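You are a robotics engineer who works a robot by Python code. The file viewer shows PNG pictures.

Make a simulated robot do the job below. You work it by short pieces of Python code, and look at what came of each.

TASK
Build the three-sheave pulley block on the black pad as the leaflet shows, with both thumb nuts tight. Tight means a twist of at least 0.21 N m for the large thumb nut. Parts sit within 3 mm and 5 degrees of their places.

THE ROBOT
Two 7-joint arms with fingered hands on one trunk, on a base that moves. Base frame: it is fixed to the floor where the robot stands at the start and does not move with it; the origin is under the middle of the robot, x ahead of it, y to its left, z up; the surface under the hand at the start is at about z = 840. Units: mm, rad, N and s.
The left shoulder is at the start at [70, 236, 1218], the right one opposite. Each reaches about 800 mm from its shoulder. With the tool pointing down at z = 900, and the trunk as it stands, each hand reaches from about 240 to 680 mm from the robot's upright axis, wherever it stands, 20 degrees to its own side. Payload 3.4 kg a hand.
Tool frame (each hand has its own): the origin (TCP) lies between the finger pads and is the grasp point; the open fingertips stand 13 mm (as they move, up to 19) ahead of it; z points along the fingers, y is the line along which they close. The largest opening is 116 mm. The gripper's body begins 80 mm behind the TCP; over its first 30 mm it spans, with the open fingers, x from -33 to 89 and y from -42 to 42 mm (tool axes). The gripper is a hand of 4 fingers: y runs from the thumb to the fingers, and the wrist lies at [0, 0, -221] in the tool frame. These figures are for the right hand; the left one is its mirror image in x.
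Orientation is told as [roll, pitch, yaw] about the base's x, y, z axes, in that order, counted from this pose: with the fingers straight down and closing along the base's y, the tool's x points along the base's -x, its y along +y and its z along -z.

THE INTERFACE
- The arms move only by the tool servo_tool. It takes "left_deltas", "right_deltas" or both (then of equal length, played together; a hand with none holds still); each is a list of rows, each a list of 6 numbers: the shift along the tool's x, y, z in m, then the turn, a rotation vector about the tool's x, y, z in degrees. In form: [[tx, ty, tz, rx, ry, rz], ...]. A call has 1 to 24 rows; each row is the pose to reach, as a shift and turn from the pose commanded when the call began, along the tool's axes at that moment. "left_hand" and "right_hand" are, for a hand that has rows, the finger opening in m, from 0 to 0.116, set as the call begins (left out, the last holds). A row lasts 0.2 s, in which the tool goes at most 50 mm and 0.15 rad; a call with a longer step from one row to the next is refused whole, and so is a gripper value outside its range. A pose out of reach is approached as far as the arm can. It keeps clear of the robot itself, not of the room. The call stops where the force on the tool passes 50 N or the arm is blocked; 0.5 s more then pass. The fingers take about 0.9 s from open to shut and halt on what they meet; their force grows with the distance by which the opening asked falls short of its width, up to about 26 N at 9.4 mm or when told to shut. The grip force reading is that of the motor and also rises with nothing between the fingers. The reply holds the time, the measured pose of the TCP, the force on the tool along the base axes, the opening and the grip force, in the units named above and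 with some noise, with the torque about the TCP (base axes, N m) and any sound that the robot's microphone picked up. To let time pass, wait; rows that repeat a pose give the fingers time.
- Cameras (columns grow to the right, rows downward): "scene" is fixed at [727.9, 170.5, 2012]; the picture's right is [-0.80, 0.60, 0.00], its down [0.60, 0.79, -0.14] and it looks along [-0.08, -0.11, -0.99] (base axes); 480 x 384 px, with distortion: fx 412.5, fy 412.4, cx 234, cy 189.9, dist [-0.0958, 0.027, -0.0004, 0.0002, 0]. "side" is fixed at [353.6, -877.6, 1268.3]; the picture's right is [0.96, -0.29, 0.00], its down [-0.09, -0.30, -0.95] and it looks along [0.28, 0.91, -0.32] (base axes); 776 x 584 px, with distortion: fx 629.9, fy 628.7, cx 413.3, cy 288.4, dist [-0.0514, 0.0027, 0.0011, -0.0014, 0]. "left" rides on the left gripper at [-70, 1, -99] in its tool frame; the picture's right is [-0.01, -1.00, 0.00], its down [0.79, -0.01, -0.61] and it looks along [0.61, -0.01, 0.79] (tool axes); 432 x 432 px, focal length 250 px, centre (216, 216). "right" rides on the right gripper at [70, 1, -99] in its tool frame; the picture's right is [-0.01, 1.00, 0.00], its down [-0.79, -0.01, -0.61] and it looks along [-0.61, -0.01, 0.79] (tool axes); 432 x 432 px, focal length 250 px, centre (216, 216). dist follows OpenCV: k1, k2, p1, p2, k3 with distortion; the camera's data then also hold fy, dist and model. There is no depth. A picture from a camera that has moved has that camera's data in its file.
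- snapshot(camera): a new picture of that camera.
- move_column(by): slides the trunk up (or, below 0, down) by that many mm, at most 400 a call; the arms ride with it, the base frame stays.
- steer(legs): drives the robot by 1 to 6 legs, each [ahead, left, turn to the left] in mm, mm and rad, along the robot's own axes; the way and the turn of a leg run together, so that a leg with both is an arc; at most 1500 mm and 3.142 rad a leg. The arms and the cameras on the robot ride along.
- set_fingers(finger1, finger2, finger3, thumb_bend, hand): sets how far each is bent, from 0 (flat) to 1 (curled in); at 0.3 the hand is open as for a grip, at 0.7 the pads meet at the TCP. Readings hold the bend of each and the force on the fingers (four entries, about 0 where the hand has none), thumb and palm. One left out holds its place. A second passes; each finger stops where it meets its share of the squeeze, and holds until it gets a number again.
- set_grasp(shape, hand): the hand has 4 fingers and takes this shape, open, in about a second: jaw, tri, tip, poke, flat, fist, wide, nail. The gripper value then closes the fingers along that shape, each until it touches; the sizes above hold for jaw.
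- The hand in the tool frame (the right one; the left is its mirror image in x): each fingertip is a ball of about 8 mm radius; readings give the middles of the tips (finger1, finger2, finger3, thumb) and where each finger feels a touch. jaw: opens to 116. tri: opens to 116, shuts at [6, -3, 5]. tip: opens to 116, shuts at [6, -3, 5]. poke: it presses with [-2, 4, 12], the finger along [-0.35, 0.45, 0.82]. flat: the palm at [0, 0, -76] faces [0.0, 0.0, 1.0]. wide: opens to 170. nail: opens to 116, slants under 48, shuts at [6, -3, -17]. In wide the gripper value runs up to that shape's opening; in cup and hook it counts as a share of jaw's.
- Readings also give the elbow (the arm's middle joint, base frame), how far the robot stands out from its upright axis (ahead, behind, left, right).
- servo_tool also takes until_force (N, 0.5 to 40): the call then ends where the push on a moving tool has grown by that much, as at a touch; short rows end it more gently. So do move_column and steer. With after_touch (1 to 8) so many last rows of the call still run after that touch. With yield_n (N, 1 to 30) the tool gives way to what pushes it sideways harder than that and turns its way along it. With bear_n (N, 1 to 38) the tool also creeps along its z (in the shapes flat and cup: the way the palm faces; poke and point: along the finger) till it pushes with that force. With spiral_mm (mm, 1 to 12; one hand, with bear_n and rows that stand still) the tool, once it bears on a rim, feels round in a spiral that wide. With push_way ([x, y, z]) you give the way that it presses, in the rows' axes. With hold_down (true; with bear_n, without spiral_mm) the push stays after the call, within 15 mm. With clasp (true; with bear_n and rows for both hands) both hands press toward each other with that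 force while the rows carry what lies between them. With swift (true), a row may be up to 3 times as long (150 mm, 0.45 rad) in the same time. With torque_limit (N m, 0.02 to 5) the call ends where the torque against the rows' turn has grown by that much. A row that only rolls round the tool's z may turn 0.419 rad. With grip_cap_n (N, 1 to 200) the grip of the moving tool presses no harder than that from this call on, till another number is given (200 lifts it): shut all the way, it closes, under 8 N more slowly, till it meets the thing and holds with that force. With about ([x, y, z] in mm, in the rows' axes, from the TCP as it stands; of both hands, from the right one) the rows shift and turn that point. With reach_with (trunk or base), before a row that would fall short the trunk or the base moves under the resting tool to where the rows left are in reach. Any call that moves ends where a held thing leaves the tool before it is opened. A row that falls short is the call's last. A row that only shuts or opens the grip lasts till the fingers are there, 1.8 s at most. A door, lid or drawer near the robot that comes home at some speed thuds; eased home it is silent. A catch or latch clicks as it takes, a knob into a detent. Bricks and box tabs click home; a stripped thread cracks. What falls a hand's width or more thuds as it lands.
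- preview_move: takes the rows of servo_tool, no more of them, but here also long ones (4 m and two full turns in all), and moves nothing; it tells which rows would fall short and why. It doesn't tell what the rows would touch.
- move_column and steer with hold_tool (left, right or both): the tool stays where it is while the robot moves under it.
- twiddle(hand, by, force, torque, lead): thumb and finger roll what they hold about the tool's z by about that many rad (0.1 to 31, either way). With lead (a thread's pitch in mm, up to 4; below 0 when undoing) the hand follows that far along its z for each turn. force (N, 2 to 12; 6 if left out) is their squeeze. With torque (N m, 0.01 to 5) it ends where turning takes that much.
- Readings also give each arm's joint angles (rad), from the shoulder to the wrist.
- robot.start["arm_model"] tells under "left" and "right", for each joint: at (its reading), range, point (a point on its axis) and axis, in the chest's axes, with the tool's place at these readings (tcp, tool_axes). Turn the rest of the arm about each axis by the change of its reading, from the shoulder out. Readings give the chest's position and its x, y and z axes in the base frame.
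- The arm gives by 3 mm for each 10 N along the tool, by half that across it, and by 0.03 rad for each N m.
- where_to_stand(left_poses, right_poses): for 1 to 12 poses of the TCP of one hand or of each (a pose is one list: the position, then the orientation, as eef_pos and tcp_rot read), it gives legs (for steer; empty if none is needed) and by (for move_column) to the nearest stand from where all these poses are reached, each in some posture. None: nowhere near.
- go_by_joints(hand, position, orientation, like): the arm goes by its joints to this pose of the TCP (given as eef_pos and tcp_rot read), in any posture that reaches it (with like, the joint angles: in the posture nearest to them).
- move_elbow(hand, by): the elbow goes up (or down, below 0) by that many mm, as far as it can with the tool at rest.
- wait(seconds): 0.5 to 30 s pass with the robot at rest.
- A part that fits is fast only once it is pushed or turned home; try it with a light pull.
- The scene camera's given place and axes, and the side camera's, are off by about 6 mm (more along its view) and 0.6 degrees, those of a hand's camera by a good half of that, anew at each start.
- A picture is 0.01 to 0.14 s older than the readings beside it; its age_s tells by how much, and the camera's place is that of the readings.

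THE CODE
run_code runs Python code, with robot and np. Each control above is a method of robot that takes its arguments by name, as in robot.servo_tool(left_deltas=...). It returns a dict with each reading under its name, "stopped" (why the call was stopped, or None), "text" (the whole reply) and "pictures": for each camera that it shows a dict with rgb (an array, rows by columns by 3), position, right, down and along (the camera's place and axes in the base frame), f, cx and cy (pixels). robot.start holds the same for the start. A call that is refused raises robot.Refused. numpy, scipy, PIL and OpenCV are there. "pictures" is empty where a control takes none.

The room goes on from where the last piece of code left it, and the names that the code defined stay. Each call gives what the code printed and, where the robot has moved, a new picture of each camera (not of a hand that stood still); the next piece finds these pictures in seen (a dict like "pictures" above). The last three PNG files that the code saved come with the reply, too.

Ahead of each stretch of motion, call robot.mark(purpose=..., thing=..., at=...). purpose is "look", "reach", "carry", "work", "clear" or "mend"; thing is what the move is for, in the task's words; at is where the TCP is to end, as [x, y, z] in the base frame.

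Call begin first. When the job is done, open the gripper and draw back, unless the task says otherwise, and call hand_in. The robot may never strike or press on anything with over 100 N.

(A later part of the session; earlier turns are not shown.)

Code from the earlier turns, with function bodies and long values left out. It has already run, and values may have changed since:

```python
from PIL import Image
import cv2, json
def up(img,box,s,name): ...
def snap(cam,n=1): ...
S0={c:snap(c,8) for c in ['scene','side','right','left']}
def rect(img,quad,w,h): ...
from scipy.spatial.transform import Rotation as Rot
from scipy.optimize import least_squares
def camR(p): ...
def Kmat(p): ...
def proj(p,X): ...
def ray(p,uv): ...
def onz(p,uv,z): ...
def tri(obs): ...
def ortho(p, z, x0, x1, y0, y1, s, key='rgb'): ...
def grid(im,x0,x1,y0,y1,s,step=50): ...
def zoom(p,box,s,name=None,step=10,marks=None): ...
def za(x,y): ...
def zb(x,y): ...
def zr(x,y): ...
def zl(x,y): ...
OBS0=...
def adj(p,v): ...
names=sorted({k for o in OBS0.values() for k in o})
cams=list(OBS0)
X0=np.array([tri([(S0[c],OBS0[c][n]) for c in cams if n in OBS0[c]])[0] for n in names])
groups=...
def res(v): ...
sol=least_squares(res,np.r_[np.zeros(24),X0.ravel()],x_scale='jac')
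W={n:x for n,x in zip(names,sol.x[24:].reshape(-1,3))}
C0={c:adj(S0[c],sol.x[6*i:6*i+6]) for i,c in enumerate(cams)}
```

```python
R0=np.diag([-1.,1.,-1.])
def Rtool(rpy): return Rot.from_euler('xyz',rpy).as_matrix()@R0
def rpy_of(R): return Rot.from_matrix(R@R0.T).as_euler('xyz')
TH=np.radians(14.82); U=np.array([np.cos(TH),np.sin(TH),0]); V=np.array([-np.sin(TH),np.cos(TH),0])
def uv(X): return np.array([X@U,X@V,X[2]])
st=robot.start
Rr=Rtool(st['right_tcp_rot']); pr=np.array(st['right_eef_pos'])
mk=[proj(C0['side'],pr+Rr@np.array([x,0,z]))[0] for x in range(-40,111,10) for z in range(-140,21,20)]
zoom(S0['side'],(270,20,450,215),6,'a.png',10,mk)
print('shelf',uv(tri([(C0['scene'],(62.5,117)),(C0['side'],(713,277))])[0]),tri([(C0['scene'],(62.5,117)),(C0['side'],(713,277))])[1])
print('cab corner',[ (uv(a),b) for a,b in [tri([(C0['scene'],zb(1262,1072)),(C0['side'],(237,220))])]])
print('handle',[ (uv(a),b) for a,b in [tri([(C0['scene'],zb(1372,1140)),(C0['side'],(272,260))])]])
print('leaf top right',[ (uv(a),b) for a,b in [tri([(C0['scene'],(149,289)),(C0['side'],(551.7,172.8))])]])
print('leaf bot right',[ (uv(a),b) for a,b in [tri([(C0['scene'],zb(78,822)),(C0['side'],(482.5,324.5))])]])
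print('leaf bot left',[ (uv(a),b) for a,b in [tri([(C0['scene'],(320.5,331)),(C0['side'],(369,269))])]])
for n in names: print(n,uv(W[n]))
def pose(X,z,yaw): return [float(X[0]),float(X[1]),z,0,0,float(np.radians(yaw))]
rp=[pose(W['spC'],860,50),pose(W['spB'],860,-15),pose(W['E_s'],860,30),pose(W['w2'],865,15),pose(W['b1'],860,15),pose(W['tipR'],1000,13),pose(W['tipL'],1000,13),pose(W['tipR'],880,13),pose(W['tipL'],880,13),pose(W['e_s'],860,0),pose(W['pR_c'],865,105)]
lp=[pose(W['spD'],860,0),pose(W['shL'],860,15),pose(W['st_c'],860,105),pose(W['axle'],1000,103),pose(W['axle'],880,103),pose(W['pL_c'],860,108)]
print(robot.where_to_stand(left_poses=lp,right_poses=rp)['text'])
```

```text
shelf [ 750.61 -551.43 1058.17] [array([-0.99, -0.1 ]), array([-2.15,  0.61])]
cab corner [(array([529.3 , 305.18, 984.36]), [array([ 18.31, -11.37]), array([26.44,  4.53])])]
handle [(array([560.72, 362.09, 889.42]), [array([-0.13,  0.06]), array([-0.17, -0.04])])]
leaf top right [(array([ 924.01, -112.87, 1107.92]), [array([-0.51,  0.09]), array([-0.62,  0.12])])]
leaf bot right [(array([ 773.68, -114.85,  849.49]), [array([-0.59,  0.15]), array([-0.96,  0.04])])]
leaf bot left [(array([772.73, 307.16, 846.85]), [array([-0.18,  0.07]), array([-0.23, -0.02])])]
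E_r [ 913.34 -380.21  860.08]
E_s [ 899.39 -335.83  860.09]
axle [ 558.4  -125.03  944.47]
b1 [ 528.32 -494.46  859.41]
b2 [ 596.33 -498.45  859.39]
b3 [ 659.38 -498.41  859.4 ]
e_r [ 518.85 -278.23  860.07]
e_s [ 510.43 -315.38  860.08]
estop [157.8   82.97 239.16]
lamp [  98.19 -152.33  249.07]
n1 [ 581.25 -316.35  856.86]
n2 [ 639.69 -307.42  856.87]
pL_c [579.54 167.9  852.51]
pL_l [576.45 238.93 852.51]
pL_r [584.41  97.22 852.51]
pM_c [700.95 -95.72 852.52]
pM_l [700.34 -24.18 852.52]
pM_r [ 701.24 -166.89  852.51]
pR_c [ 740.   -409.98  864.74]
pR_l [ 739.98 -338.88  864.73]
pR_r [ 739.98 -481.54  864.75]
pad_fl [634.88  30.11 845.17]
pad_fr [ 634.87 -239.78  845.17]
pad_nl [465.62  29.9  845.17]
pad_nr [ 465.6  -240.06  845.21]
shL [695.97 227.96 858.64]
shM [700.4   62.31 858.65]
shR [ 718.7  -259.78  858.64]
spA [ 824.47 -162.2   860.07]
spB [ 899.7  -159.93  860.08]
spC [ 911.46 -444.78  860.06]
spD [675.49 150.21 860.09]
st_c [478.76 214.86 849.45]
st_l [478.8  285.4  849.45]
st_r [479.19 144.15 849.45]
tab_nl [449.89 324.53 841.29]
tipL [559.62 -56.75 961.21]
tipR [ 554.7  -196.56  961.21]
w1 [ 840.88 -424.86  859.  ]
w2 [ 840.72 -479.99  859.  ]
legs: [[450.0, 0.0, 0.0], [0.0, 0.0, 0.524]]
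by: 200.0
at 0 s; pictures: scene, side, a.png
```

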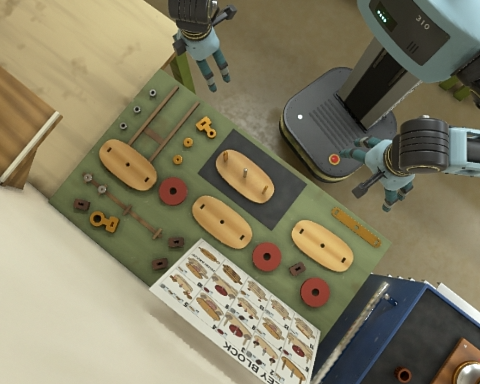

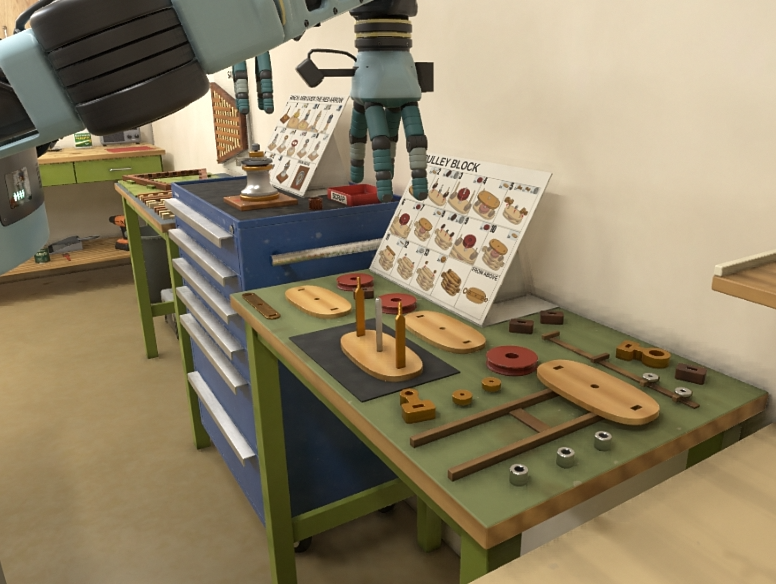

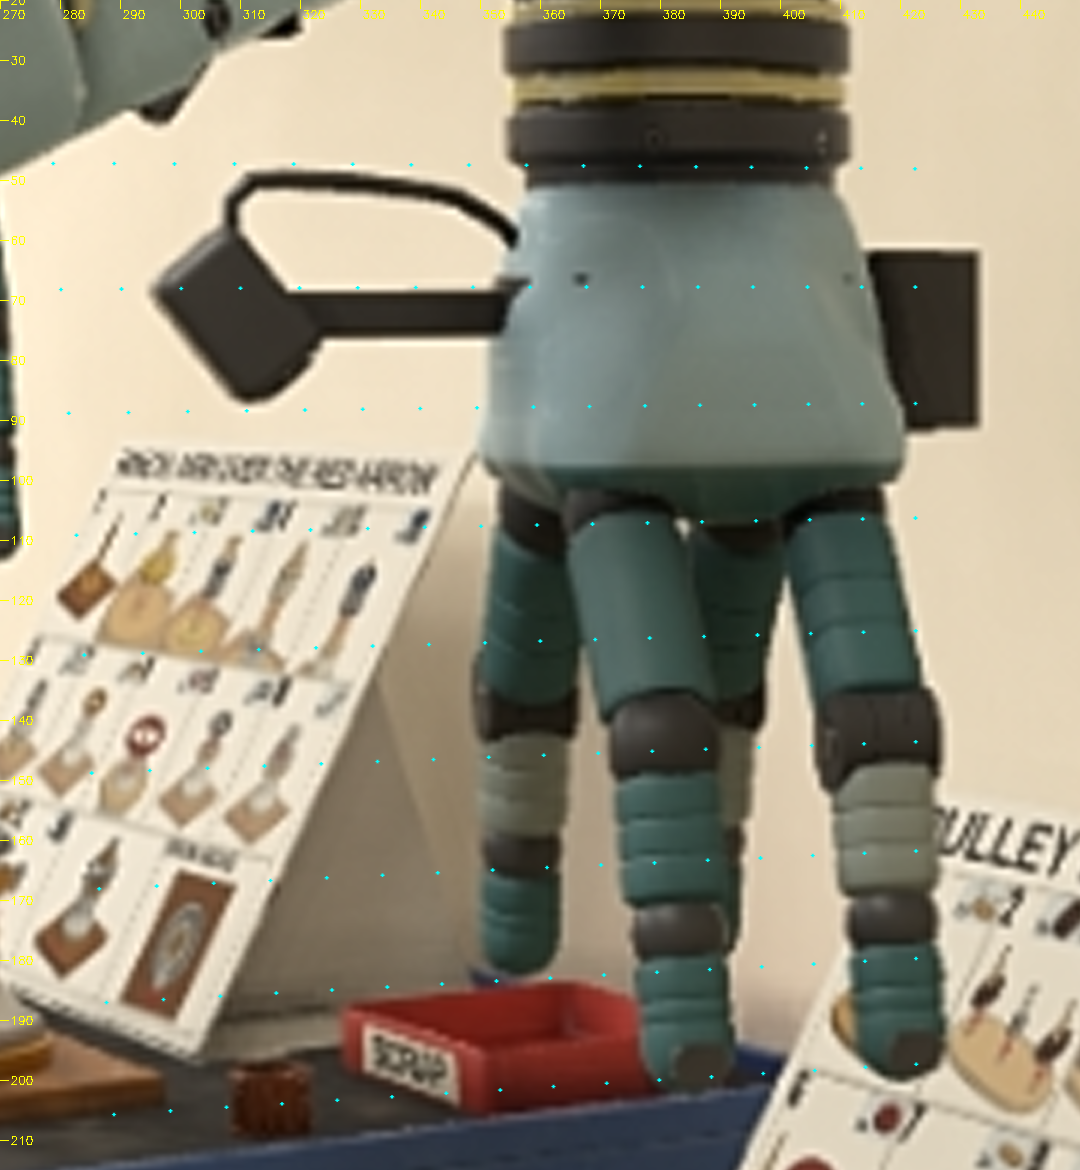

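```python
print('table far right',uv(tri([(C0['scene'],(48.3,201.3)),(C0['right'],zr(417,1250)),(C0['side'],(766.5,392))])[0]))
print('rear edge',uv(onz(C0['scene'],za(0,962),842)),uv(onz(C0['scene'],za(575,1435),842)),uv(onz(C0['right'],zr(1100,1140),842)))
def patch(p,c,z,half=45,s=6,ang=0.):
    # top view around c; up = direction ang, left = ang+90
    a=np.array([np.cos(ang),np.sin(ang)]); b=np.array([-a[1],a[0]])
    g=np.arange(half,-half,-1/s); Bq,A=np.meshgrid(g,g)
    X=np.c_[c[0]+A.ravel()*a[0]+Bq.ravel()*b[0],c[1]+A.ravel()*a[1]+Bq.ravel()*b[1],np.full(A.size,z)]
    q=proj(p,X).astype(np.float32)
    im=cv2.remap(p['rgb'],q[:,0].reshape(A.shape),q[:,1].reshape(A.shape),cv2.INTER_CUBIC)
    n=im.shape[0]//2
    for k in range(-int(half//10),int(half//10)+1):
        cv2.line(im,(n+int(k*10*s),0),(n+int(k*10*s),8),(255,255,0),1); cv2.line(im,(0,n+int(k*10*s)),(8,n+int(k*10*s)),(255,255,0),1)
    cv2.drawMarker(im,(n,n),(0,255,255),0,9,1)
    return im
ang={'spA':-28,'spB':-16,'spC':-50,'spD':-3,'E_s':32,'e_s':2}
rows=[np.hstack([patch(C0[c],W[k],W[k][2],40,3.3,np.radians(a)) for k,a in ang.items()]) for c in ['scene','side','right']]
Image.fromarray(np.vstack(rows)).save('a.png')
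AM=robot.start['arm_model']
def fk(h,q):
    m=AM[h]; R=np.eye(3); t=np.zeros(3); pts=[]; ax=[]
    for i in range(7):
        p=np.array(m['point'][i]); a=np.array(m['axis'][i]); a=a/np.linalg.norm(a)
        pts.append(R@p+t); ax.append(R@a)
        Ri=Rot.from_rotvec(a*(q[i]-m['at'][i])).as_matrix()
        t=R@(p-Ri@p)+t; R=R@Ri
    return R@np.array(m['tcp'])+t, R@np.array(m['tool_axes']).T, np.array(pts), np.array(ax)
for h in ['left','right']:
    for j4 in [0.035,0.3,0.5,0.7,2.0,2.3,2.51]:
        q=np.array(AM[h]['at']); q[3]=j4; _,_,pts,_=fk(h,q); print(h,j4,np.linalg.norm(pts[5]-pts[1]))
```

```text
table far right [ 968.94 -532.49  842.65]
rear edge [ 971.25 -482.71  842.  ] [ 969.06 -170.84  842.  ] [ 974.05 -165.54  842.  ]
left 0.035 577.8872851723016
left 0.3 579.0668441988946
left 0.5 573.247702105453
left 0.7 561.7167938263918
left 2.0 360.7946920413776
left 2.3 289.2370857380542
left 2.51 235.34132157095524
right 0.035 577.8142920453439
right 0.3 579.0100225567946
right 0.5 573.2038088983272
right 0.7 561.6863089660593
right 2.0 360.8538697672752
right 2.3 289.3153042919186
right 2.51 235.43209657612633
at 0 s; pictures: a.png
```

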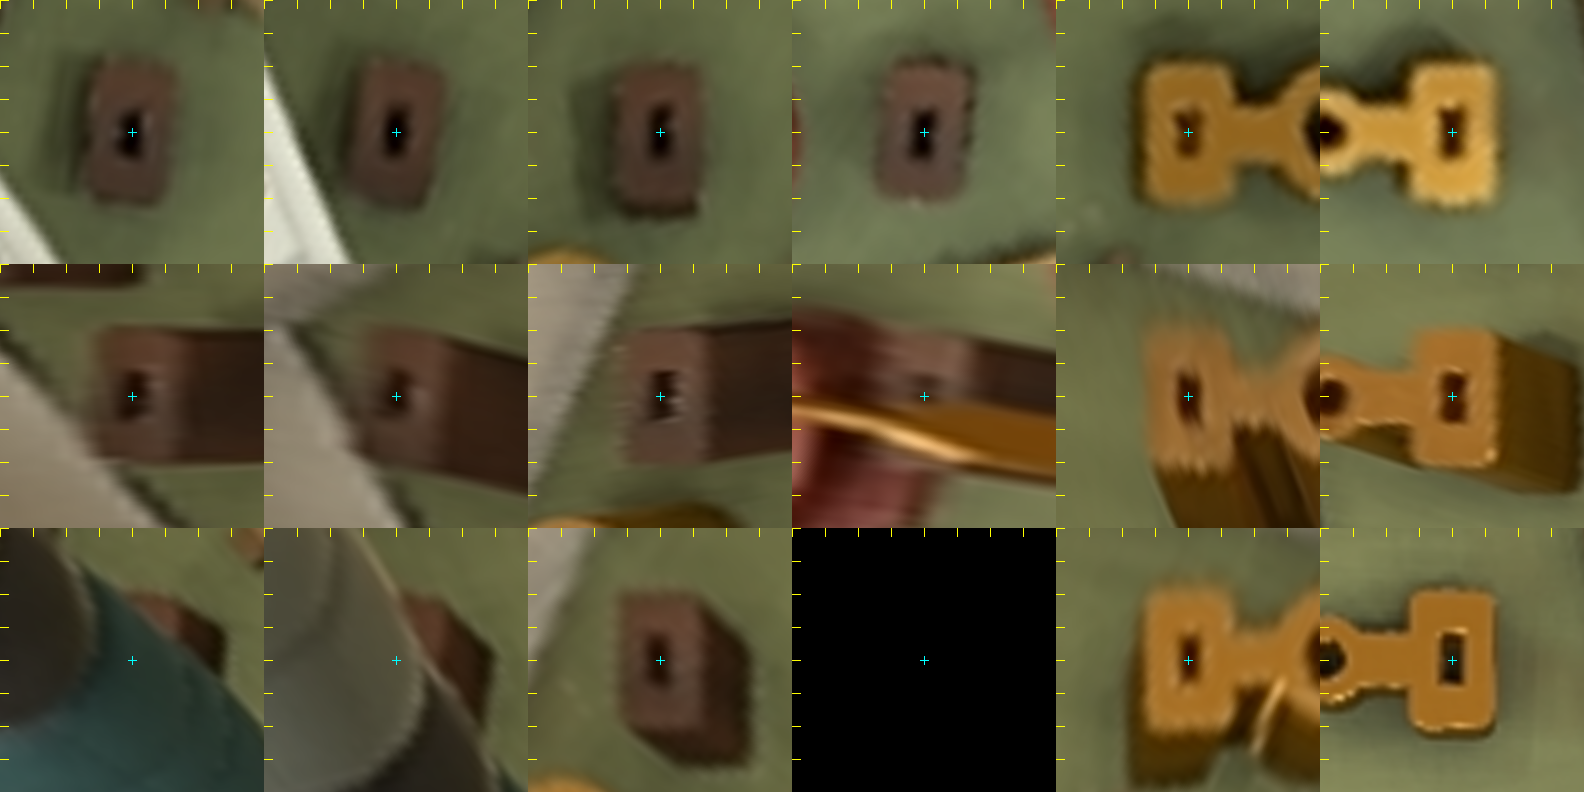

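```python
def Rz(d): return Rot.from_euler('z',d,degrees=True).as_matrix()
def Ry(d): return Rot.from_euler('y',d,degrees=True).as_matrix()
def Rx(d): return Rot.from_euler('x',d,degrees=True).as_matrix()
def RT(yaw,tilt=0.):
    # tilt>0: wrist leans toward tool +x
    return Rz(yaw)@R0@Ry(-tilt)
def at(k,z): return np.array([W[k][0],W[k][1],z])
PR={'spC':(at('spC',858),RT(40,20)),'spB':(at('spB',858),RT(68,20)),'spA':(at('spA',858),RT(58,20)),'E':(at('E_s',858),RT(122)),'w2':(at('w2',840),RT(15)),'w1':(at('w1',840),RT(15)),
 'b1':(at('b1',858),RT(15)),'e':(at('e_s',858),RT(92)),'n1':(at('n1',858),RT(15)),'pR':(at('pR_c',865),RT(105)),
 'Rhi':(at('tipR',985),RT(103,20)),'Rlo':(at('tipR',880),RT(103,20)),'Rv':(at('tipR',960),RT(103)),'Ahi':(at('axle',985),RT(103)),'Lhi':(at('tipL',985),RT(283))}
PL={'spD':(at('spD',858),RT(84)),'shL':(at('shL',858),RT(15)),'st':(at('st_c',830),RT(105)),'Ahi':(at('axle',985),RT(103)),'pL':(at('pL_c',858),RT(108)),'pM':(at('pM_c',858),RT(105))}
print(RT(0,20)@np.array([0,0,-221.]), RT(0)[:,0])
def dists(u0,v0,hd,dz):
    o=U*u0+V*v0; Rb=Rz(hd); out={}
    for h,Ps,sy in [('R',PR,-236),('L',PL,236)]:
        sh=o+Rb@np.array([70,sy,1218+dz])
        for k,(p,R) in Ps.items(): out[h+k]=np.linalg.norm(p+R@np.array([0,0,-221.])-sh)
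    return out
best=[]
for u0 in range(180,320,10):
  for v0 in range(-260,-20,20):
    for hd in range(5,50,5):
      for dz in range(-100,201,25):
        d=np.array(list(dists(u0,v0,hd,dz).values())); best.append((min(d.min()-235,(579-d.max())*2),u0,v0,hd,dz,d.min(),d.max()))
best.sort(reverse=True)
for b in best[:12]: print(np.array(b))
print({k:int(x) for k,x in dists(*best[0][1:5]).items()})
```

```text
[-75.59   0.   207.67] [-1.  0.  0.]
[  40.79  310.   -240.     35.    175.    276.59  558.6 ]
[  38.32  300.   -260.     35.    150.    275.91  559.84]
[  37.57  310.   -260.     30.    125.    272.57  557.83]
[  37.25  310.   -260.     35.    150.    272.25  552.61]
[  36.73  310.   -200.     35.    200.    274.81  560.63]
[  34.4   280.   -260.     35.    125.    269.43  561.8 ]
[  33.88  300.   -220.     35.    175.    268.88  558.4 ]
[  33.53  310.   -240.     30.    150.    273.76  562.23]
[  32.86  310.   -200.     30.    175.    267.86  561.82]
[  32.05  290.   -240.     35.    150.    267.05  559.1 ]
[  31.29  310.   -180.     35.    200.    266.29  558.79]
[  30.72  300.   -220.     30.    150.    265.72  561.91]
{'RspC': 507, 'RspB': 558, 'RspA': 504, 'RE': 551, 'Rw2': 509, 'Rw1': 507, 'Rb1': 326, 'Re': 341, 'Rn1': 358, 'RpR': 418, 'RRhi': 276, 'RRlo': 359, 'RRv': 335, 'RAhi': 377, 'RLhi': 436, 'LspD': 514, 'LshL': 556, 'Lst': 441, 'LAhi': 349, 'LpL': 454, 'LpM': 523}
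at 0 s; pictures: none, as the robot has not moved
```

```python
robot.mark(purpose="reach",thing="spacer block",at=[float(W['spC'][0]),float(W['spC'][1]),860.])
r=robot.set_grasp(shape='tip',hand='right'); print(r['text'])
```

```text
clock: 0.9
left_eef_pos: [423.0, 218.3, 1228.8]
left_tcp_rot: [0.002, 0.001, 0.002]
left_ft_force: [-0.2, -0.1, 0.0]
left_ft_torque: [0.0, -0.06, 0.01]
left_width: 115.9
left_grip_force: 0.0
left_shape: jaw
left_bend: [0.3, 0.3, 0.3, 0.3]
left_finger forces: [0.0, 0.1, 0.0, 0.0, 0.0, 0.0]
left_fingertips: [[-18.6, 65.5, 5.8], [18.6, 65.7, 5.1], [18.5, -65.9, 4.8], [-20.0, -66.1, 4.7]]
left_joint angles: [-0.463, 2.395, 0.901, 1.726, -0.82, 1.665, -0.829]
left_elbow: [183.5, 405.2, 1403.3]
right_eef_pos: [531.6, -203.4, 1161.7]
right_tcp_rot: [0.0, 0.002, 0.0]
right_ft_force: [-0.9, -0.2, 0.4]
right_ft_torque: [0.01, 0.04, 0.01]
right_width: 115.8
right_grip_force: 0.1
right_shape: tip
right_bend: [0.3, 0.3, 0.3, 0.3]
right_finger forces: [0.1, 0.0, 0.0, 0.0, 0.1, 0.0]
right_fingertips: [[19.6, 65.5, 4.8], [-20.0, 65.9, 4.5], [-19.1, -65.6, 4.5], [18.6, -66.7, 4.4]]
right_joint angles: [1.852, 0.635, -1.47, 1.339, -1.407, 1.88, 2.311]
right_elbow: [296.9, -373.5, 1288.0]
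trunk travel left (down, up): [-725.0, 215.0]
robot x, y, heading: [0.4, -1.9, 0.001]
stands out: [582.0, 263.0, 483.0, 443.0]
chest position: [3.4, 0.3, 1217.4]
chest axes: [[1.0, 0.0, -0.0028], [0.0, 1.0, -0.0001], [0.0028, 0.0001, 1.0]]
at 1 s; pictures: scene, side
```

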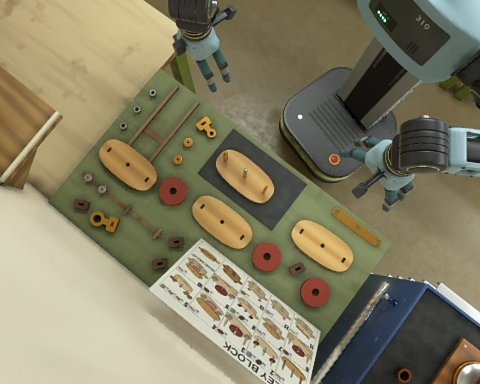

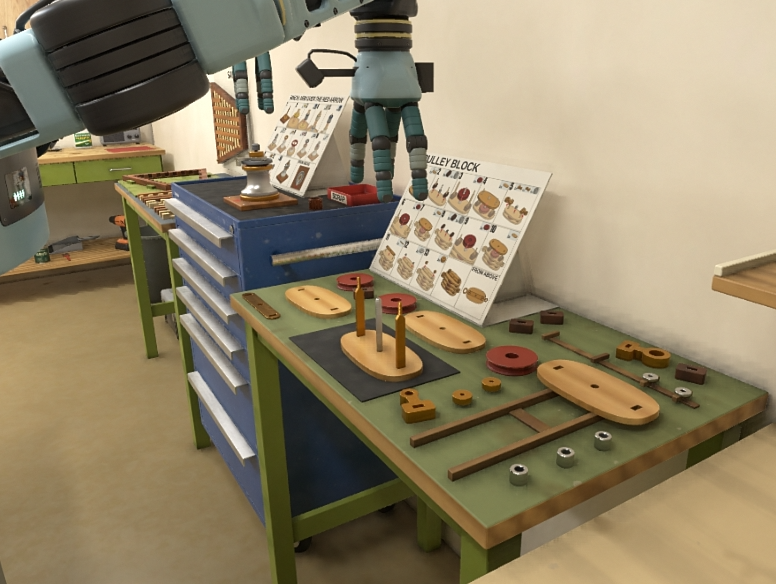

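```python
def ik(h,p,R,q0,o,hd,dz,wq=0.02):
    Rb=Rz(hd); pc=Rb.T@(p-o-np.array([0,0,1217.4+dz]))-np.array([3.4,0,0]); Rc=Rb.T@R
    rg=np.array(AM[h]['range']); q0=np.clip(q0,rg[:,0]+.02,rg[:,1]-.02)
    def f(q):
        t,Rq,_,_=fk(h,q)
        m=np.minimum(q-rg[:,0],rg[:,1]-q)
        return np.r_[(t-pc)/10,Rot.from_matrix(Rq@Rc.T).as_rotvec()*20,wq*(q-q0),0.3*np.maximum(0,.4-m)]
    s=least_squares(f,q0,bounds=(rg[:,0],rg[:,1]))
    t,Rq,pts,_=fk(h,s.x)
    return s.x,np.linalg.norm(t-pc),pts
for cand in [(280,-200,32,110),(290,-220,33,140)]:
    print(cand,{k:int(x) for k,x in dists(*cand).items()})
    o=U*cand[0]+V*cand[1]
    for h,Ps in [('right',PR),('left',PL)]:
        for k,(p,R) in Ps.items():
            bestq=None
            for j7 in [-2,0,2]:
                q0=np.array(AM[h]['at']); q0[6]=j7
                q,e,pts=ik(h,p,R,q0,o,cand[2],cand[3])
                if bestq is None or e<bestq[1]-.05: bestq=(q,e,pts)
            q,e,pts=bestq
            print(h,k,q,round(e,1),'elbow',pts[3].round(),'wrist',pts[5].round())
```

```text
(280, -200, 32, 110) {'RspC': 505, 'RspB': 542, 'RspA': 479, 'RE': 547, 'Rw2': 506, 'Rw1': 501, 'Rb1': 287, 'Re': 280, 'Rn1': 311, 'RpR': 403, 'RRhi': 233, 'RRlo': 306, 'RRv': 289, 'RAhi': 336, 'RLhi': 395, 'LspD': 481, 'LshL': 520, 'Lst': 381, 'LAhi': 351, 'LpL': 410, 'LpM': 511}
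right spC [ 1.02  1.04 -1.65  1.22 -1.71  0.62  1.69] 0.0 elbow [ 205. -458.  -86.] wrist [ 453. -431. -261.]
right spB [ 1.05  0.4  -1.54  0.92 -1.84  0.8   1.51] 0.0 elbow [ 295. -316. -130.] wrist [ 539. -189. -261.]
right spA [ 0.82  0.56 -1.33  1.4  -2.32  0.97  2.03] 0.0 elbow [ 252. -358. -163.] wrist [ 460. -158. -261.]
right E [ 1.12  0.6  -1.64  0.87 -1.65  1.09  0.31] 0.0 elbow [ 284. -367. -105.] wrist [ 548. -313. -248.]
right w2 [ 1.08  1.04 -1.76  1.22 -1.61  0.92  2.09] 0.0 elbow [ 209. -457.  -81.] wrist [ 450. -433. -266.]
right w1 [ 1.06  0.95 -1.7   1.25 -1.7   0.97  2.23] 0.0 elbow [ 224. -442.  -91.] wrist [ 466. -381. -266.]
right b1 [-0.87  1.82 -0.48  2.31 -2.78  0.61 -2.92] 0.0 elbow [ 125. -504.   17.] wrist [ 147. -355. -248.]
right e [ 1.02  0.96 -2.18  2.34 -2.61  1.16  2.25] 0.0 elbow [ 209. -446. -105.] wrist [ 183. -178. -248.]
right n1 [ 1.3   0.94 -2.29  2.21 -2.37  1.   -2.83] 0.0 elbow [ 234. -444.  -66.] wrist [ 250. -200. -248.]
right pR [ 1.01  1.21 -1.7   1.8  -1.96  1.    1.02] 0.0 elbow [ 169. -482.  -68.] wrist [ 374. -337. -241.]
right Rhi [ 0.15  0.82 -0.87  2.51 -2.48  1.51  1.54] 1.2 elbow [ 115. -421. -198.] wrist [ 237. -149. -135.]
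right Rlo [ 0.62  0.92 -1.58  2.23 -2.58  1.02  1.79] 0.0 elbow [ 177. -436. -153.] wrist [ 235. -150. -239.]
right Rv [ 0.91  0.67 -1.56  2.3  -2.22  1.61  1.95] 0.0 elbow [ 251. -383. -141.] wrist [ 260.  -78. -146.]
right Ahi [ 1.1   0.4  -1.6   2.11 -2.05  1.61  2.04] 0.0 elbow [ 301. -315. -120.] wrist [ 285.  -11. -121.]
right Lhi [ 1.29  0.14 -1.73  1.84 -1.89  1.46 -1.07] 0.0 elbow [ 330. -247.  -78.] wrist [ 306.   54. -121.]
left spD [-1.15  2.57  0.32  1.83 -1.4   0.37  0.28] 78.9 elbow [291. 377.  71.] wrist [ 417.  270. -185.]
left shL [-1.15  2.57  0.24  1.68 -1.12  0.36 -1.27] 79.2 elbow [291. 379.  70.] wrist [ 445.  317. -185.]
left st [-1.15  2.31  0.    2.03 -2.1   0.3   1.04] 38.0 elbow [247. 438.  50.] wrist [ 296.  358. -240.]
left Ahi [-1.15  2.57  0.85  2.39 -1.71  0.72  1.41] 76.4 elbow [294. 367.  82.] wrist [288. 113. -87.]
left pL [-1.15  2.57  0.19  1.95 -1.62  0.32  0.91] 42.3 elbow [290. 380.  70.] wrist [ 369.  289. -210.]
left pM [-1.15  2.57  0.61  2.11 -1.73  0.41  1.18] 173.9 elbow [294. 371.  76.] wrist [ 363.  168. -140.]
(290, -220, 33, 140) {'RspC': 508, 'RspB': 553, 'RspA': 493, 'RE': 552, 'Rw2': 510, 'Rw1': 506, 'Rb1': 304, 'Re': 309, 'Rn1': 334, 'RpR': 412, 'RRhi': 254, 'RRlo': 332, 'RRv': 312, 'RAhi': 357, 'RLhi': 416, 'LspD': 497, 'LshL': 537, 'Lst': 410, 'LAhi': 349, 'LpL': 431, 'LpM': 517}
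right spC [ 0.92  1.   -1.58  1.2  -1.81  0.58  1.77] 0.0 elbow [ 203. -451. -105.] wrist [ 442. -417. -291.]
right spB [ 1.    0.32 -1.56  0.81 -1.84  0.74  1.51] 0.0 elbow [ 294. -295. -143.] wrist [ 533. -177. -291.]
right spA [ 0.76  0.48 -1.32  1.31 -2.39  0.93  2.05] 0.0 elbow [ 248. -339. -179.] wrist [ 454. -144. -291.]
right E [ 1.07  0.54 -1.64  0.82 -1.67  1.04  0.33] 0.0 elbow [ 284. -353. -121.] wrist [ 539. -300. -278.]
right w2 [ 1.01  0.99 -1.75  1.2  -1.64  0.86  2.14] 0.0 elbow [ 211. -450.  -96.] wrist [ 439. -419. -296.]
right w1 [ 0.98  0.9  -1.68  1.22 -1.75  0.92  2.28] 0.0 elbow [ 225. -433. -108.] wrist [ 456. -367. -296.]
right b1 [-1.15  1.34 -0.09  2.24 -2.7   0.82  2.9 ] 0.2 elbow [  20. -502.  -52.] wrist [ 138. -335. -278.]
right e [ 0.96  0.82 -2.19  2.22 -2.65  1.14  2.34] 0.0 elbow [ 224. -421. -129.] wrist [ 176. -159. -278.]
right n1 [ 1.18  0.83 -2.25  2.12 -2.43  0.98 -2.74] 0.0 elbow [ 245. -424.  -92.] wrist [ 243. -182. -278.]
right pR [ 0.87  1.14 -1.62  1.76 -2.05  0.98  1.09] 0.0 elbow [ 173. -473.  -90.] wrist [ 365. -321. -271.]
right Rhi [ 0.68  0.9  -1.48  2.44 -2.49  1.25  1.87] 0.0 elbow [ 190. -433. -147.] wrist [ 230. -132. -164.]
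right Rlo [ 0.64  0.82 -1.67  2.12 -2.66  0.97  1.88] 0.0 elbow [ 188. -416. -168.] wrist [ 230. -132. -269.]
right Rv [ 0.79  0.59 -1.55  2.21 -2.33  1.61  1.94] 0.0 elbow [ 241. -365. -169.] wrist [ 255.  -60. -176.]
right Ahi [ 0.99  0.33 -1.6   2.01 -2.16  1.61  2.03] 0.0 elbow [ 290. -298. -148.] wrist [ 281.    6. -151.]
right Lhi [ 1.23  0.07 -1.76  1.74 -1.95  1.42 -1.07] 0.0 elbow [ 324. -228.  -97.] wrist [ 304.   71. -151.]
left spD [-1.15  2.57  0.26  1.83 -1.43  0.31  0.27] 99.6 elbow [291. 379.  71.] wrist [ 409.  286. -195.]
left shL [-1.15  2.57  0.18  1.69 -1.12  0.29 -1.29] 102.0 elbow [290. 381.  70.] wrist [ 435.  330. -194.]
left st [-1.15  2.14  0.    1.99 -2.09  0.31  0.85] 60.4 elbow [214. 466.  35.] wrist [ 284.  385. -250.]
left Ahi [-1.15  2.57  0.74  2.39 -1.8   0.65  1.41] 81.2 elbow [294. 369.  79.] wrist [ 286.  129. -109.]
left pL [-1.15  2.57  0.12  1.94 -1.66  0.25  0.9 ] 65.4 elbow [289. 382.  69.] wrist [ 363.  308. -218.]
left pM [-1.15  2.57  0.54  2.11 -1.78  0.37  1.19] 186.6 elbow [293. 372.  75.] wrist [ 359.  181. -153.]
at 1 s; pictures: none, as the robot has not moved
```

```python
o=U*290+V*(-220); th=np.radians(33)
M=np.array([[np.sin(th),-(1-np.cos(th))],[1-np.cos(th),np.sin(th)]])/th
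a,l=np.linalg.solve(M,o[:2]); print(o,a,l)
def brief(r,hs=('left','right')):
    print('t',r.get('clock'),'stopped:',r['stopped'])
    for h in hs:
        if h+'_eef_pos' in r: print(' ',h,r[h+'_eef_pos'],np.degrees(r[h+'_tcp_rot']),'F',r[h+'_ft_force'],'w',r[h+'_width'],'g',r[h+'_grip_force'],'q',r[h+'_joint angles'])
robot.mark(purpose="reach",thing="spacer block",at=[float(W['spC'][0]),float(W['spC'][1]),860.])
r=robot.move_column(by=110); brief(r)
r=robot.steer(legs=[[float(a),float(l),float(th)]]); print(r['text'])
LAST=r
```

```text
[ 336.63 -138.5     0.  ] 287.3812821505256 -231.5953263515806
t 2.8 stopped: None
  left [422.5, 218.0, 1337.7] [0.11 0.06 0.11] F [-1.2, -0.7, -0.4] w 115.9 g 0.0 q [-0.464, 2.395, 0.904, 1.721, -0.82, 1.669, -0.829]
  right [532.6, -201.9, 1270.1] [0.   0.11 0.  ] F [-0.7, 0.8, 0.3] w 115.8 g 0.1 q [1.854, 0.634, -1.468, 1.333, -1.407, 1.883, 2.309]
clock: 6.1
left_eef_pos: [567.9, 279.0, 1339.8]
left_tcp_rot: [0.0, 0.001, 0.583]
left_ft_force: [0.0, 0.2, 0.0]
left_ft_torque: [-0.04, -0.02, 0.02]
left_width: 115.9
left_grip_force: 0.1
left_shape: jaw
left_bend: [0.3, 0.3, 0.3, 0.3]
left_finger forces: [0.1, 0.0, 0.1, 0.0, 0.0, 0.0]
left_fingertips: [[-18.6, 65.5, 5.8], [18.6, 65.7, 5.1], [18.5, -65.9, 4.8], [-20.0, -66.1, 4.7]]
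left_joint angles: [-0.463, 2.395, 0.904, 1.721, -0.82, 1.67, -0.829]
left_elbow: [261.8, 303.9, 1511.3]
right_eef_pos: [890.3, -12.2, 1270.8]
right_tcp_rot: [0.0, 0.0, 0.583]
right_ft_force: [-0.1, 0.2, -1.0]
right_ft_torque: [-0.01, 0.0, -0.01]
right_width: 115.8
right_grip_force: 0.2
right_shape: tip
right_bend: [0.3, 0.3, 0.3, 0.3]
right_finger forces: [0.0, 0.0, 0.0, 0.0, 0.0, 0.0]
right_fingertips: [[19.6, 65.5, 4.8], [-20.0, 65.9, 4.5], [-19.1, -65.6, 4.5], [18.6, -66.7, 4.4]]
right_joint angles: [1.854, 0.634, -1.468, 1.333, -1.405, 1.883, 2.309]
right_elbow: [788.0, -283.9, 1395.9]
trunk travel left (down, up): [-833.0, 107.0]
robot x, y, heading: [337.5, -136.6, 0.59]
stands out: [582.0, 263.0, 483.0, 442.0]
chest position: [339.0, -132.5, 1326.1]
chest axes: [[0.8352, 0.55, -0.0021], [-0.55, 0.8352, -0.0003], [0.0016, 0.0014, 1.0]]
at 6 s; pictures: scene, right, left, side
```

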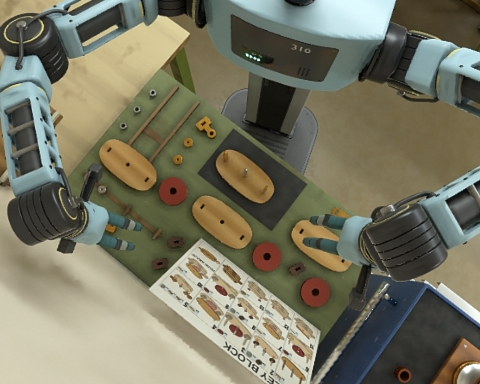

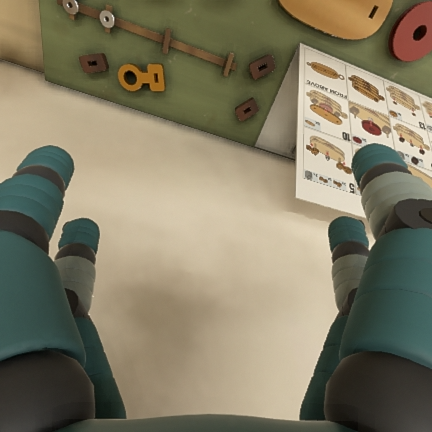

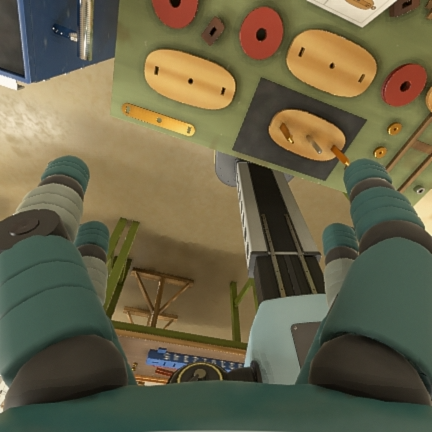

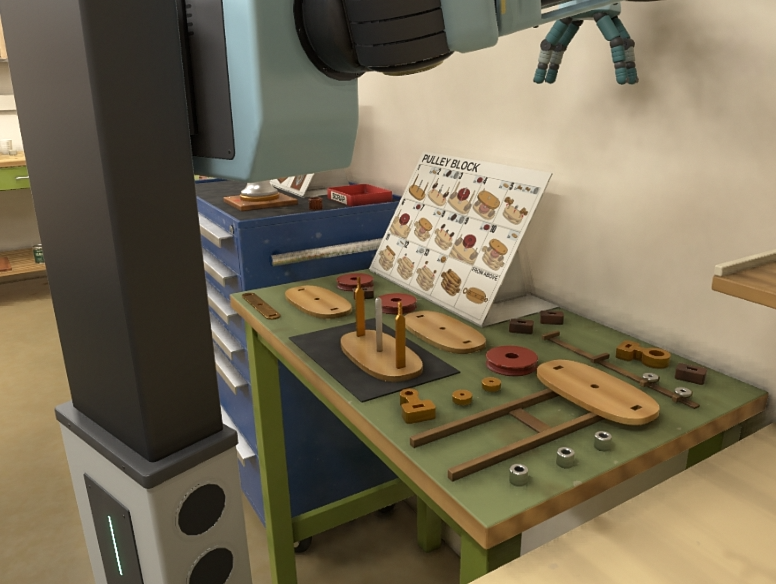

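```python
def snapn(cam,n=4):
    ps=[]; rs=[]
    for i in range(n):
        r=robot.snapshot(camera=cam); ps.append(r['pictures'][cam]); rs.append(r)
    p=dict(ps[0]); f=np.mean([q['rgb'].astype(np.float32) for q in ps],0); p['f32']=f; p['rgb']=np.clip(f+.5,0,255).astype(np.uint8)
    for k in ['position','right','down','along']: p[k]=np.mean([q[k] for q in ps],0)
    p['spread']=np.ptp([q['position'] for q in ps],axis=0); p['cam']=cam
    return p
r=robot.snapshot(camera='right'); print(r.keys())
for i in range(3):
    p=robot.snapshot(camera='right')['pictures']['right']; print(p['position'],np.array(p['along'])*1000)
print(LAST['pictures']['right']['position'])
V1r=snapn('right',6); V1l=snapn('left',6); S1=snapn('side',6)
for h,p in [('right',V1r),('left',V1l)]:
    for rr,pp in [(LAST,p),(robot.start,robot.start['pictures'][h])]:
        R=Rtool(rr[h+'_tcp_rot']); print(h,R.T@(pp['position']-rr[h+'_eef_pos']),(camR(pp)@R*1000).ravel())
Image.fromarray(rect(S1['rgb'],[(422.3,153.2),(551.5,172.8),(482.3,326),(369,269.2)],1500,1050)).save('a.png')
zoom(V1r,(30,0,432,230),4,'b.png',20,proj(V1r,[W[k] for k in names if W[k][2]>800]))
zoom(V1l,(100,0,432,210),4.5,'c.png',20,proj(V1l,[W[k] for k in names if W[k][2]>800]))
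```

```text
dict_keys(['stopped', 'text', 'taken', 'pictures'])
[ 831.2  -49.4 1371.7] [ 508.9  328.8 -795.5]
[ 831.2  -49.4 1371.7] [ 508.9  328.8 -795.5]
[ 831.2  -49.4 1371.7] [ 508.9  328.8 -795.5]
Traceback (most recent call last):
  File "code14", line 13, in <module>
    print(LAST['pictures']['right']['position'])
          ~~~~~~~~~~~~~~~~^^^^^^^^^
KeyError: 'right'
at 6 s; pictures: none, as the robot has not moved
```

```python
print(r['taken'], seen.keys())
V1r=snapn('right',6); V1l=snapn('left',6); S1=snapn('side',6)
for h,p in [('right',V1r),('left',V1l)]:
    for rr,pp in [(LAST,p),(robot.start,robot.start['pictures'][h])]:
        R=Rtool(rr[h+'_tcp_rot']); print(h,R.T@(pp['position']-rr[h+'_eef_pos']),(camR(pp)@R*1000).ravel())
Image.fromarray(rect(S1['rgb'],[(422.3,153.2),(551.5,172.8),(482.3,326),(369,269.2)],1500,1050)).save('a.png')
zoom(V1r,(30,0,432,230),4,'b.png',20,proj(V1r,[W[k] for k in names if W[k][2]>800]))
zoom(V1l,(100,0,432,210),4.5,'c.png',20,proj(V1l,[W[k] for k in names if W[k][2]>800]))
```

```text
dict_keys(['scene', 'right', 'left', 'side'])
right [  69.82    1.48 -100.9 ] [ -10.17  999.95   -0.59 -795.49   -8.45 -605.91 -605.88   -5.69  795.53]
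right [ 68.9    2.2  -97.56] [  -9.07  999.96   -0.34 -793.91   -7.41 -607.98 -607.96   -5.24  793.95]
left [-70.76   1.19 -99.07] [  -9.17 -999.96   -0.79  794.77   -6.81 -606.87  606.84   -6.19  794.8 ]
left [-69.6    2.06 -99.9 ] [  -6.69 -999.98   -2.17  793.53   -3.99 -608.51  608.49   -5.8   793.54]
at 6 s; pictures: a.png, b.png, c.png
```

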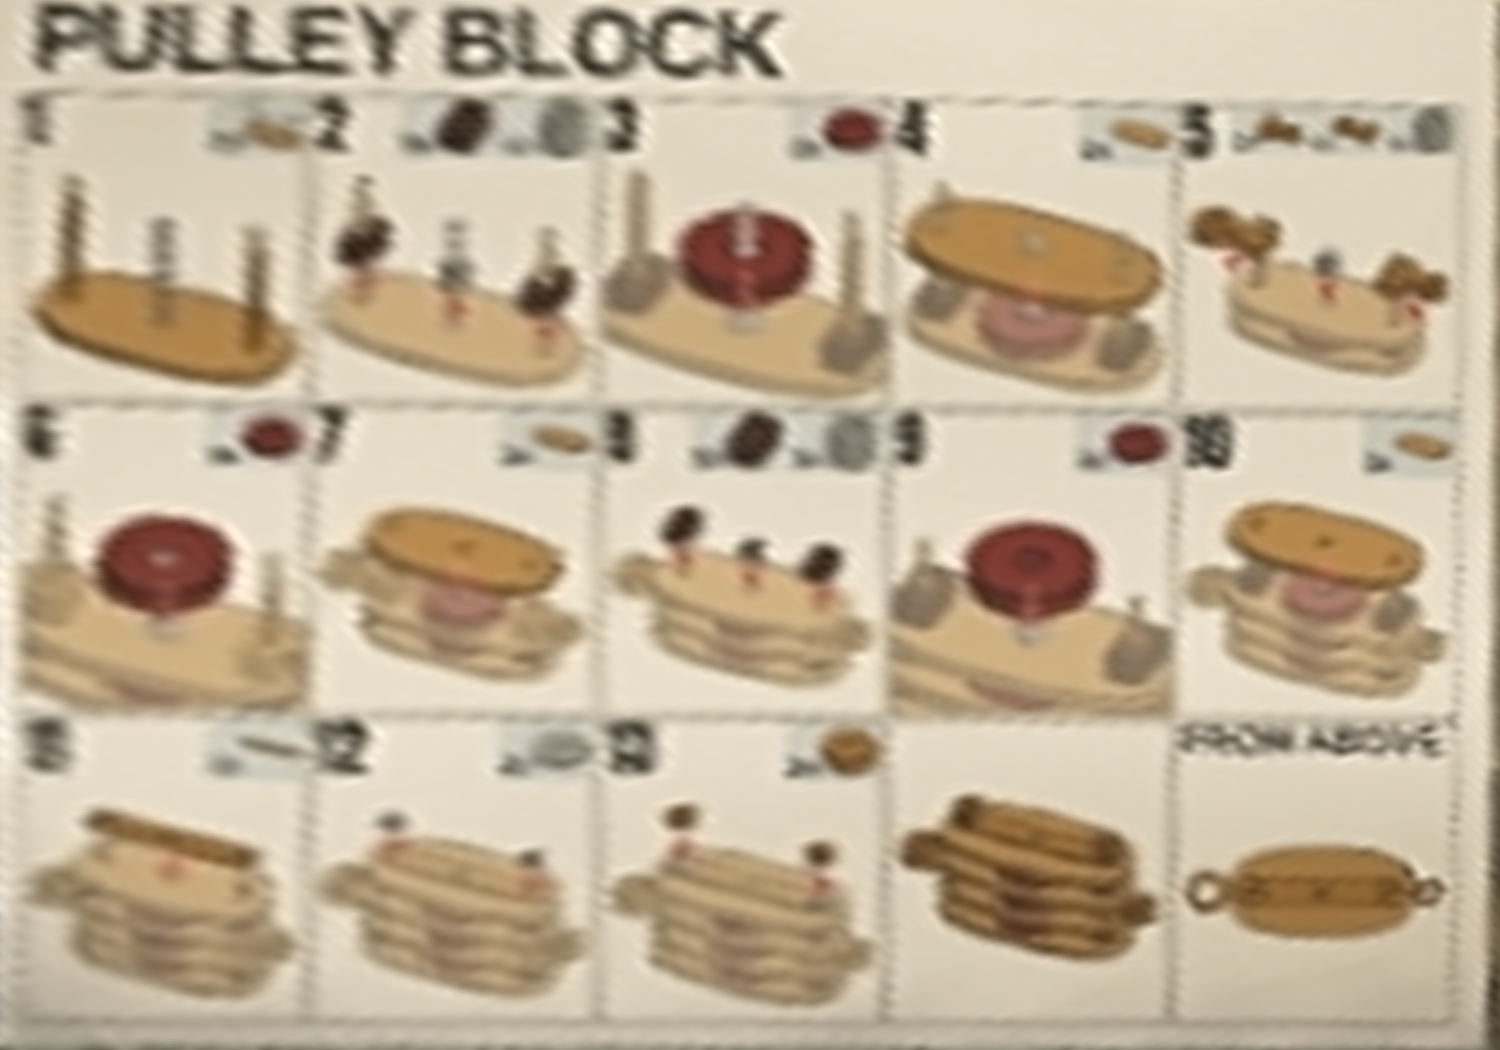

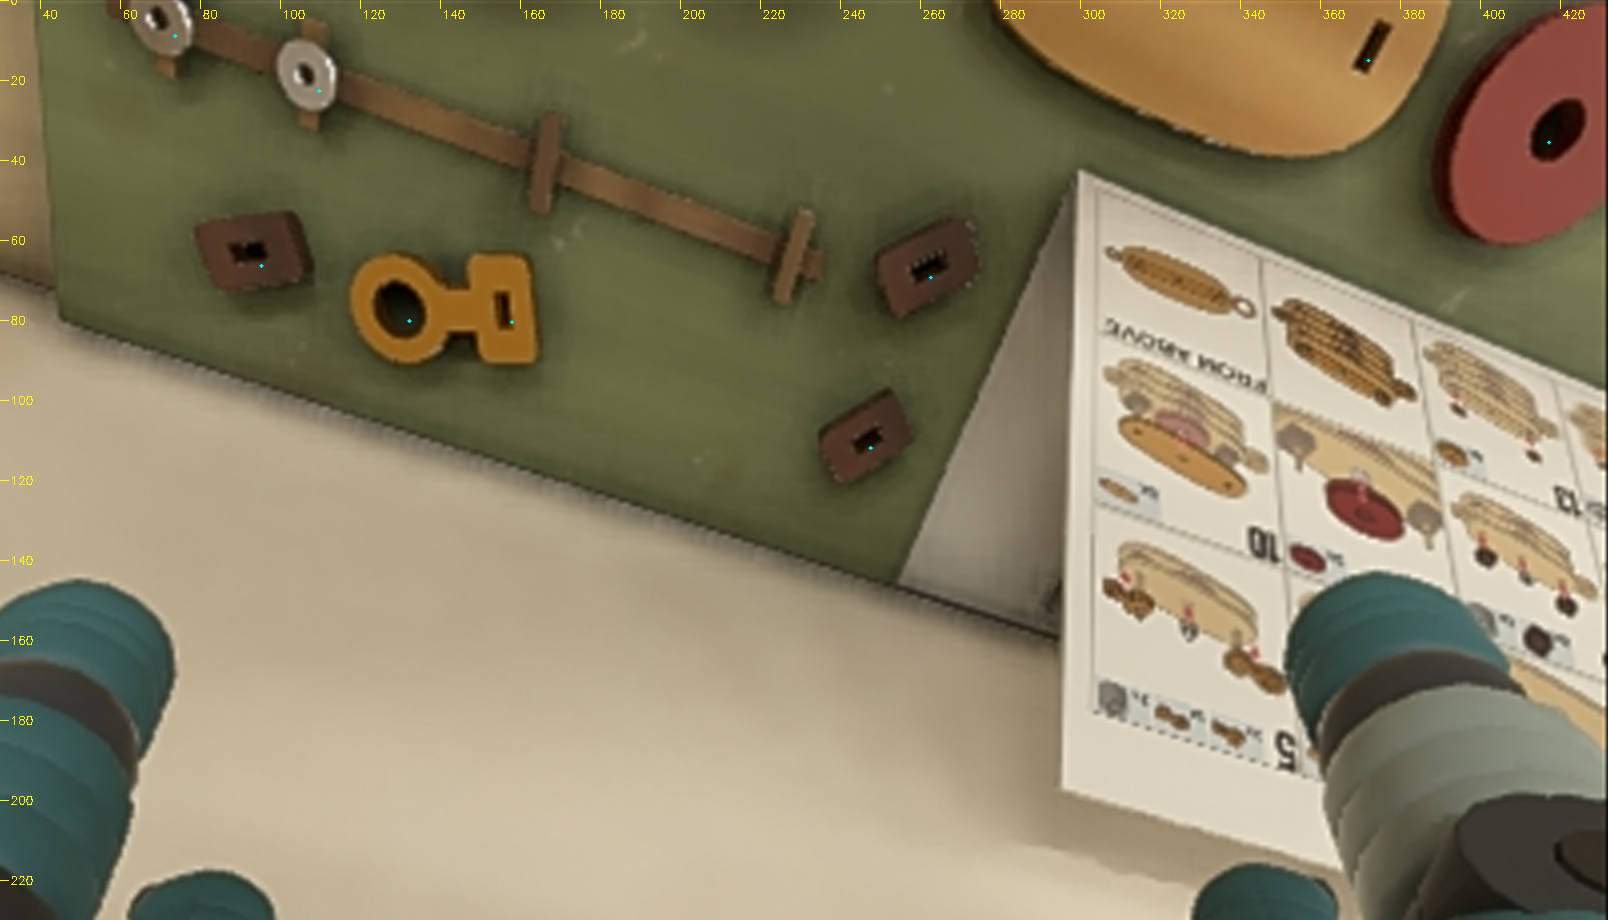

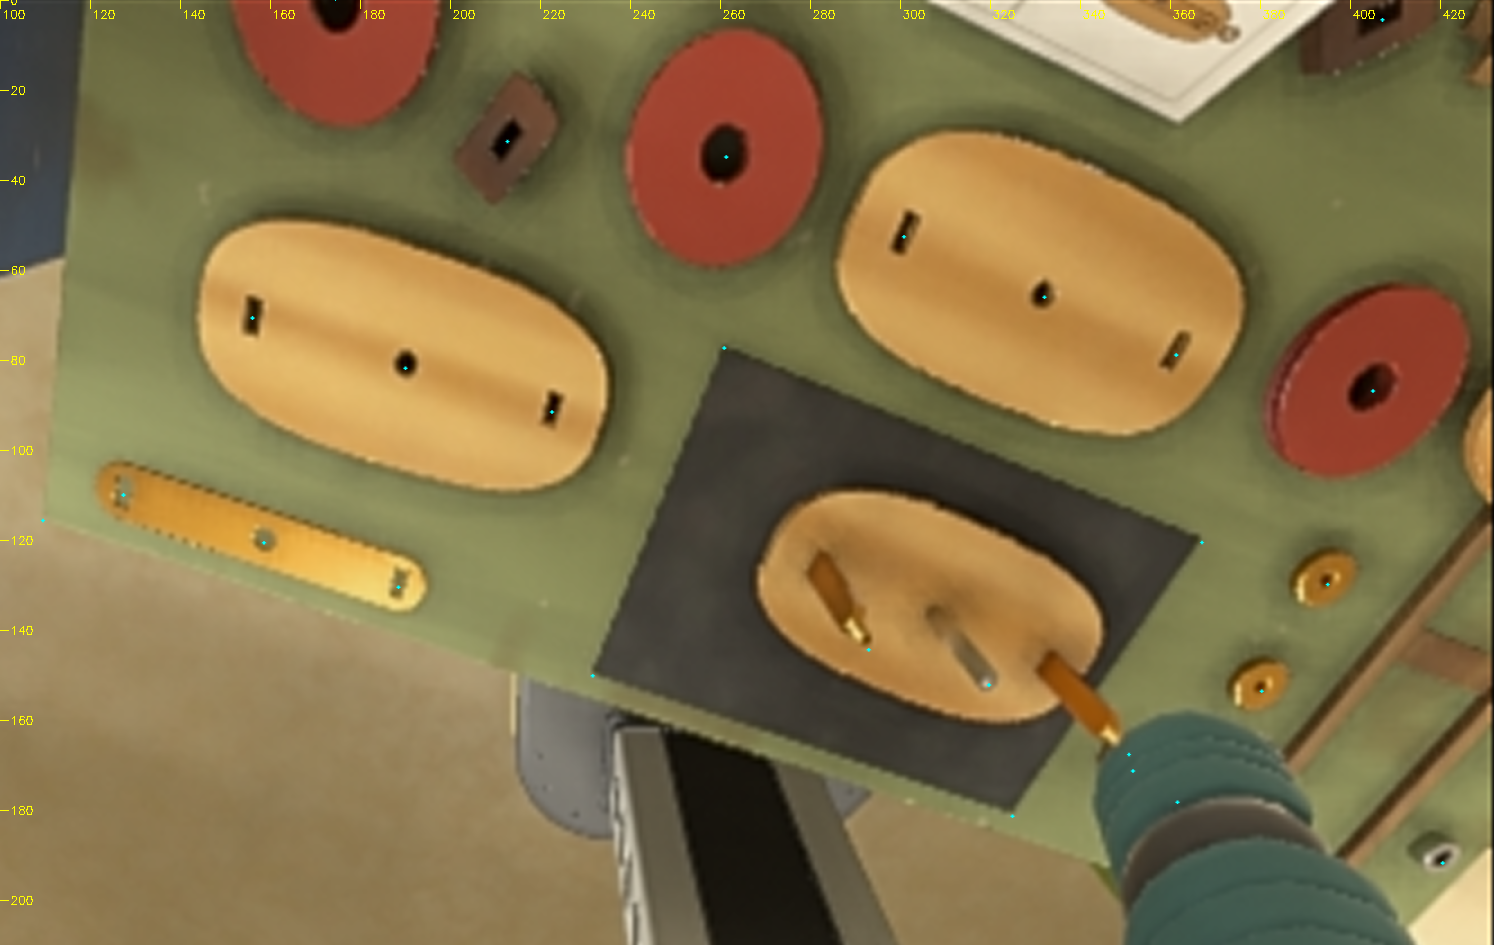

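```python
r=robot.wait(seconds=0.5); brief(r); print(r['robot x, y, heading'],r['chest position']); LAST=r
for h in ['right','left']:
    pp=robot.snapshot(camera=h)['pictures'][h]
    R=Rtool(r[h+'_tcp_rot']); print(h,pp['position'],R.T@(pp['position']-r[h+'_eef_pos']),(camR(pp)@R*1000).ravel())
from scipy.spatial.transform import Slerp
def cur(h): return np.array(LAST[h+'_eef_pos'],float),Rtool(LAST[h+'_tcp_rot'])
def row(p0,Ra,p,R): return list(map(float,np.r_[Ra.T@(p-p0)/1000,np.degrees(Rot.from_matrix(Ra.T@R).as_rotvec())]))
def preview(h,poses):
    p0,Ra=cur(h); return robot.preview_move(**{h+'_deltas':[row(p0,Ra,p,R) for p,R in poses]})['text']
Rg=RT(40,15); pg=at('spC',858)
print(preview('right',[(pg+np.array([-60,0,200]),Rg),(pg+np.array([-20,-10,70]),Rg),(pg,Rg),(pg+np.array([0,0,60]),Rg),(at('tipL',1000),RT(103,15)),(at('tipL',870),RT(103,15)),(at('tipL',1000),RT(103,15)),(at('tipR',1000),RT(103,15)),(at('tipR',870),RT(103,15))]))
```

```text
t 6.6 stopped: None
  left [569.1, 278.9, 1339.5] [ 0.    0.17 33.4 ] F [-0.3, -0.3, -0.7] w 115.9 g 0.1 q [-0.463, 2.395, 0.904, 1.721, -0.82, 1.67, -0.829]
  right [892.9, -10.6, 1270.7] [ 0.    0.11 33.4 ] F [0.3, -0.2, 0.7] w 115.8 g 0.1 q [1.854, 0.634, -1.468, 1.333, -1.405, 1.883, 2.309]
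[337.6, -136.6, 0.59] [339.9, -132.9, 1326.1]
right [ 833.1  -48.7 1370.6] [ 71.1    1.12 -99.76] [  -9.04  999.96   -1.49 -795.49   -8.09 -605.91 -605.9    -4.29  795.53]
left [ 627.   319.4 1439.2] [-70.33   1.93 -99.91] [  -9.47 -999.96    0.36  795.58   -7.75 -605.8   605.78   -5.45  795.62]
right hand would fall short: row 8 (row 8: joint 4 at its end (1 is at the shoulder); short by 5.0 mm and 0.0 rad; another posture of the arm reaches the last pose; with reach_with the robot looks for a place from which the rows are in reach)
right fingertips at the last pose, as now bent (base frame): [[524.0, -81.0, 861.0], [516.0, -45.0, 871.0], [645.0, -15.0, 871.0], [653.0, -51.0, 861.0]]
at 7 s; pictures: scene, side
```

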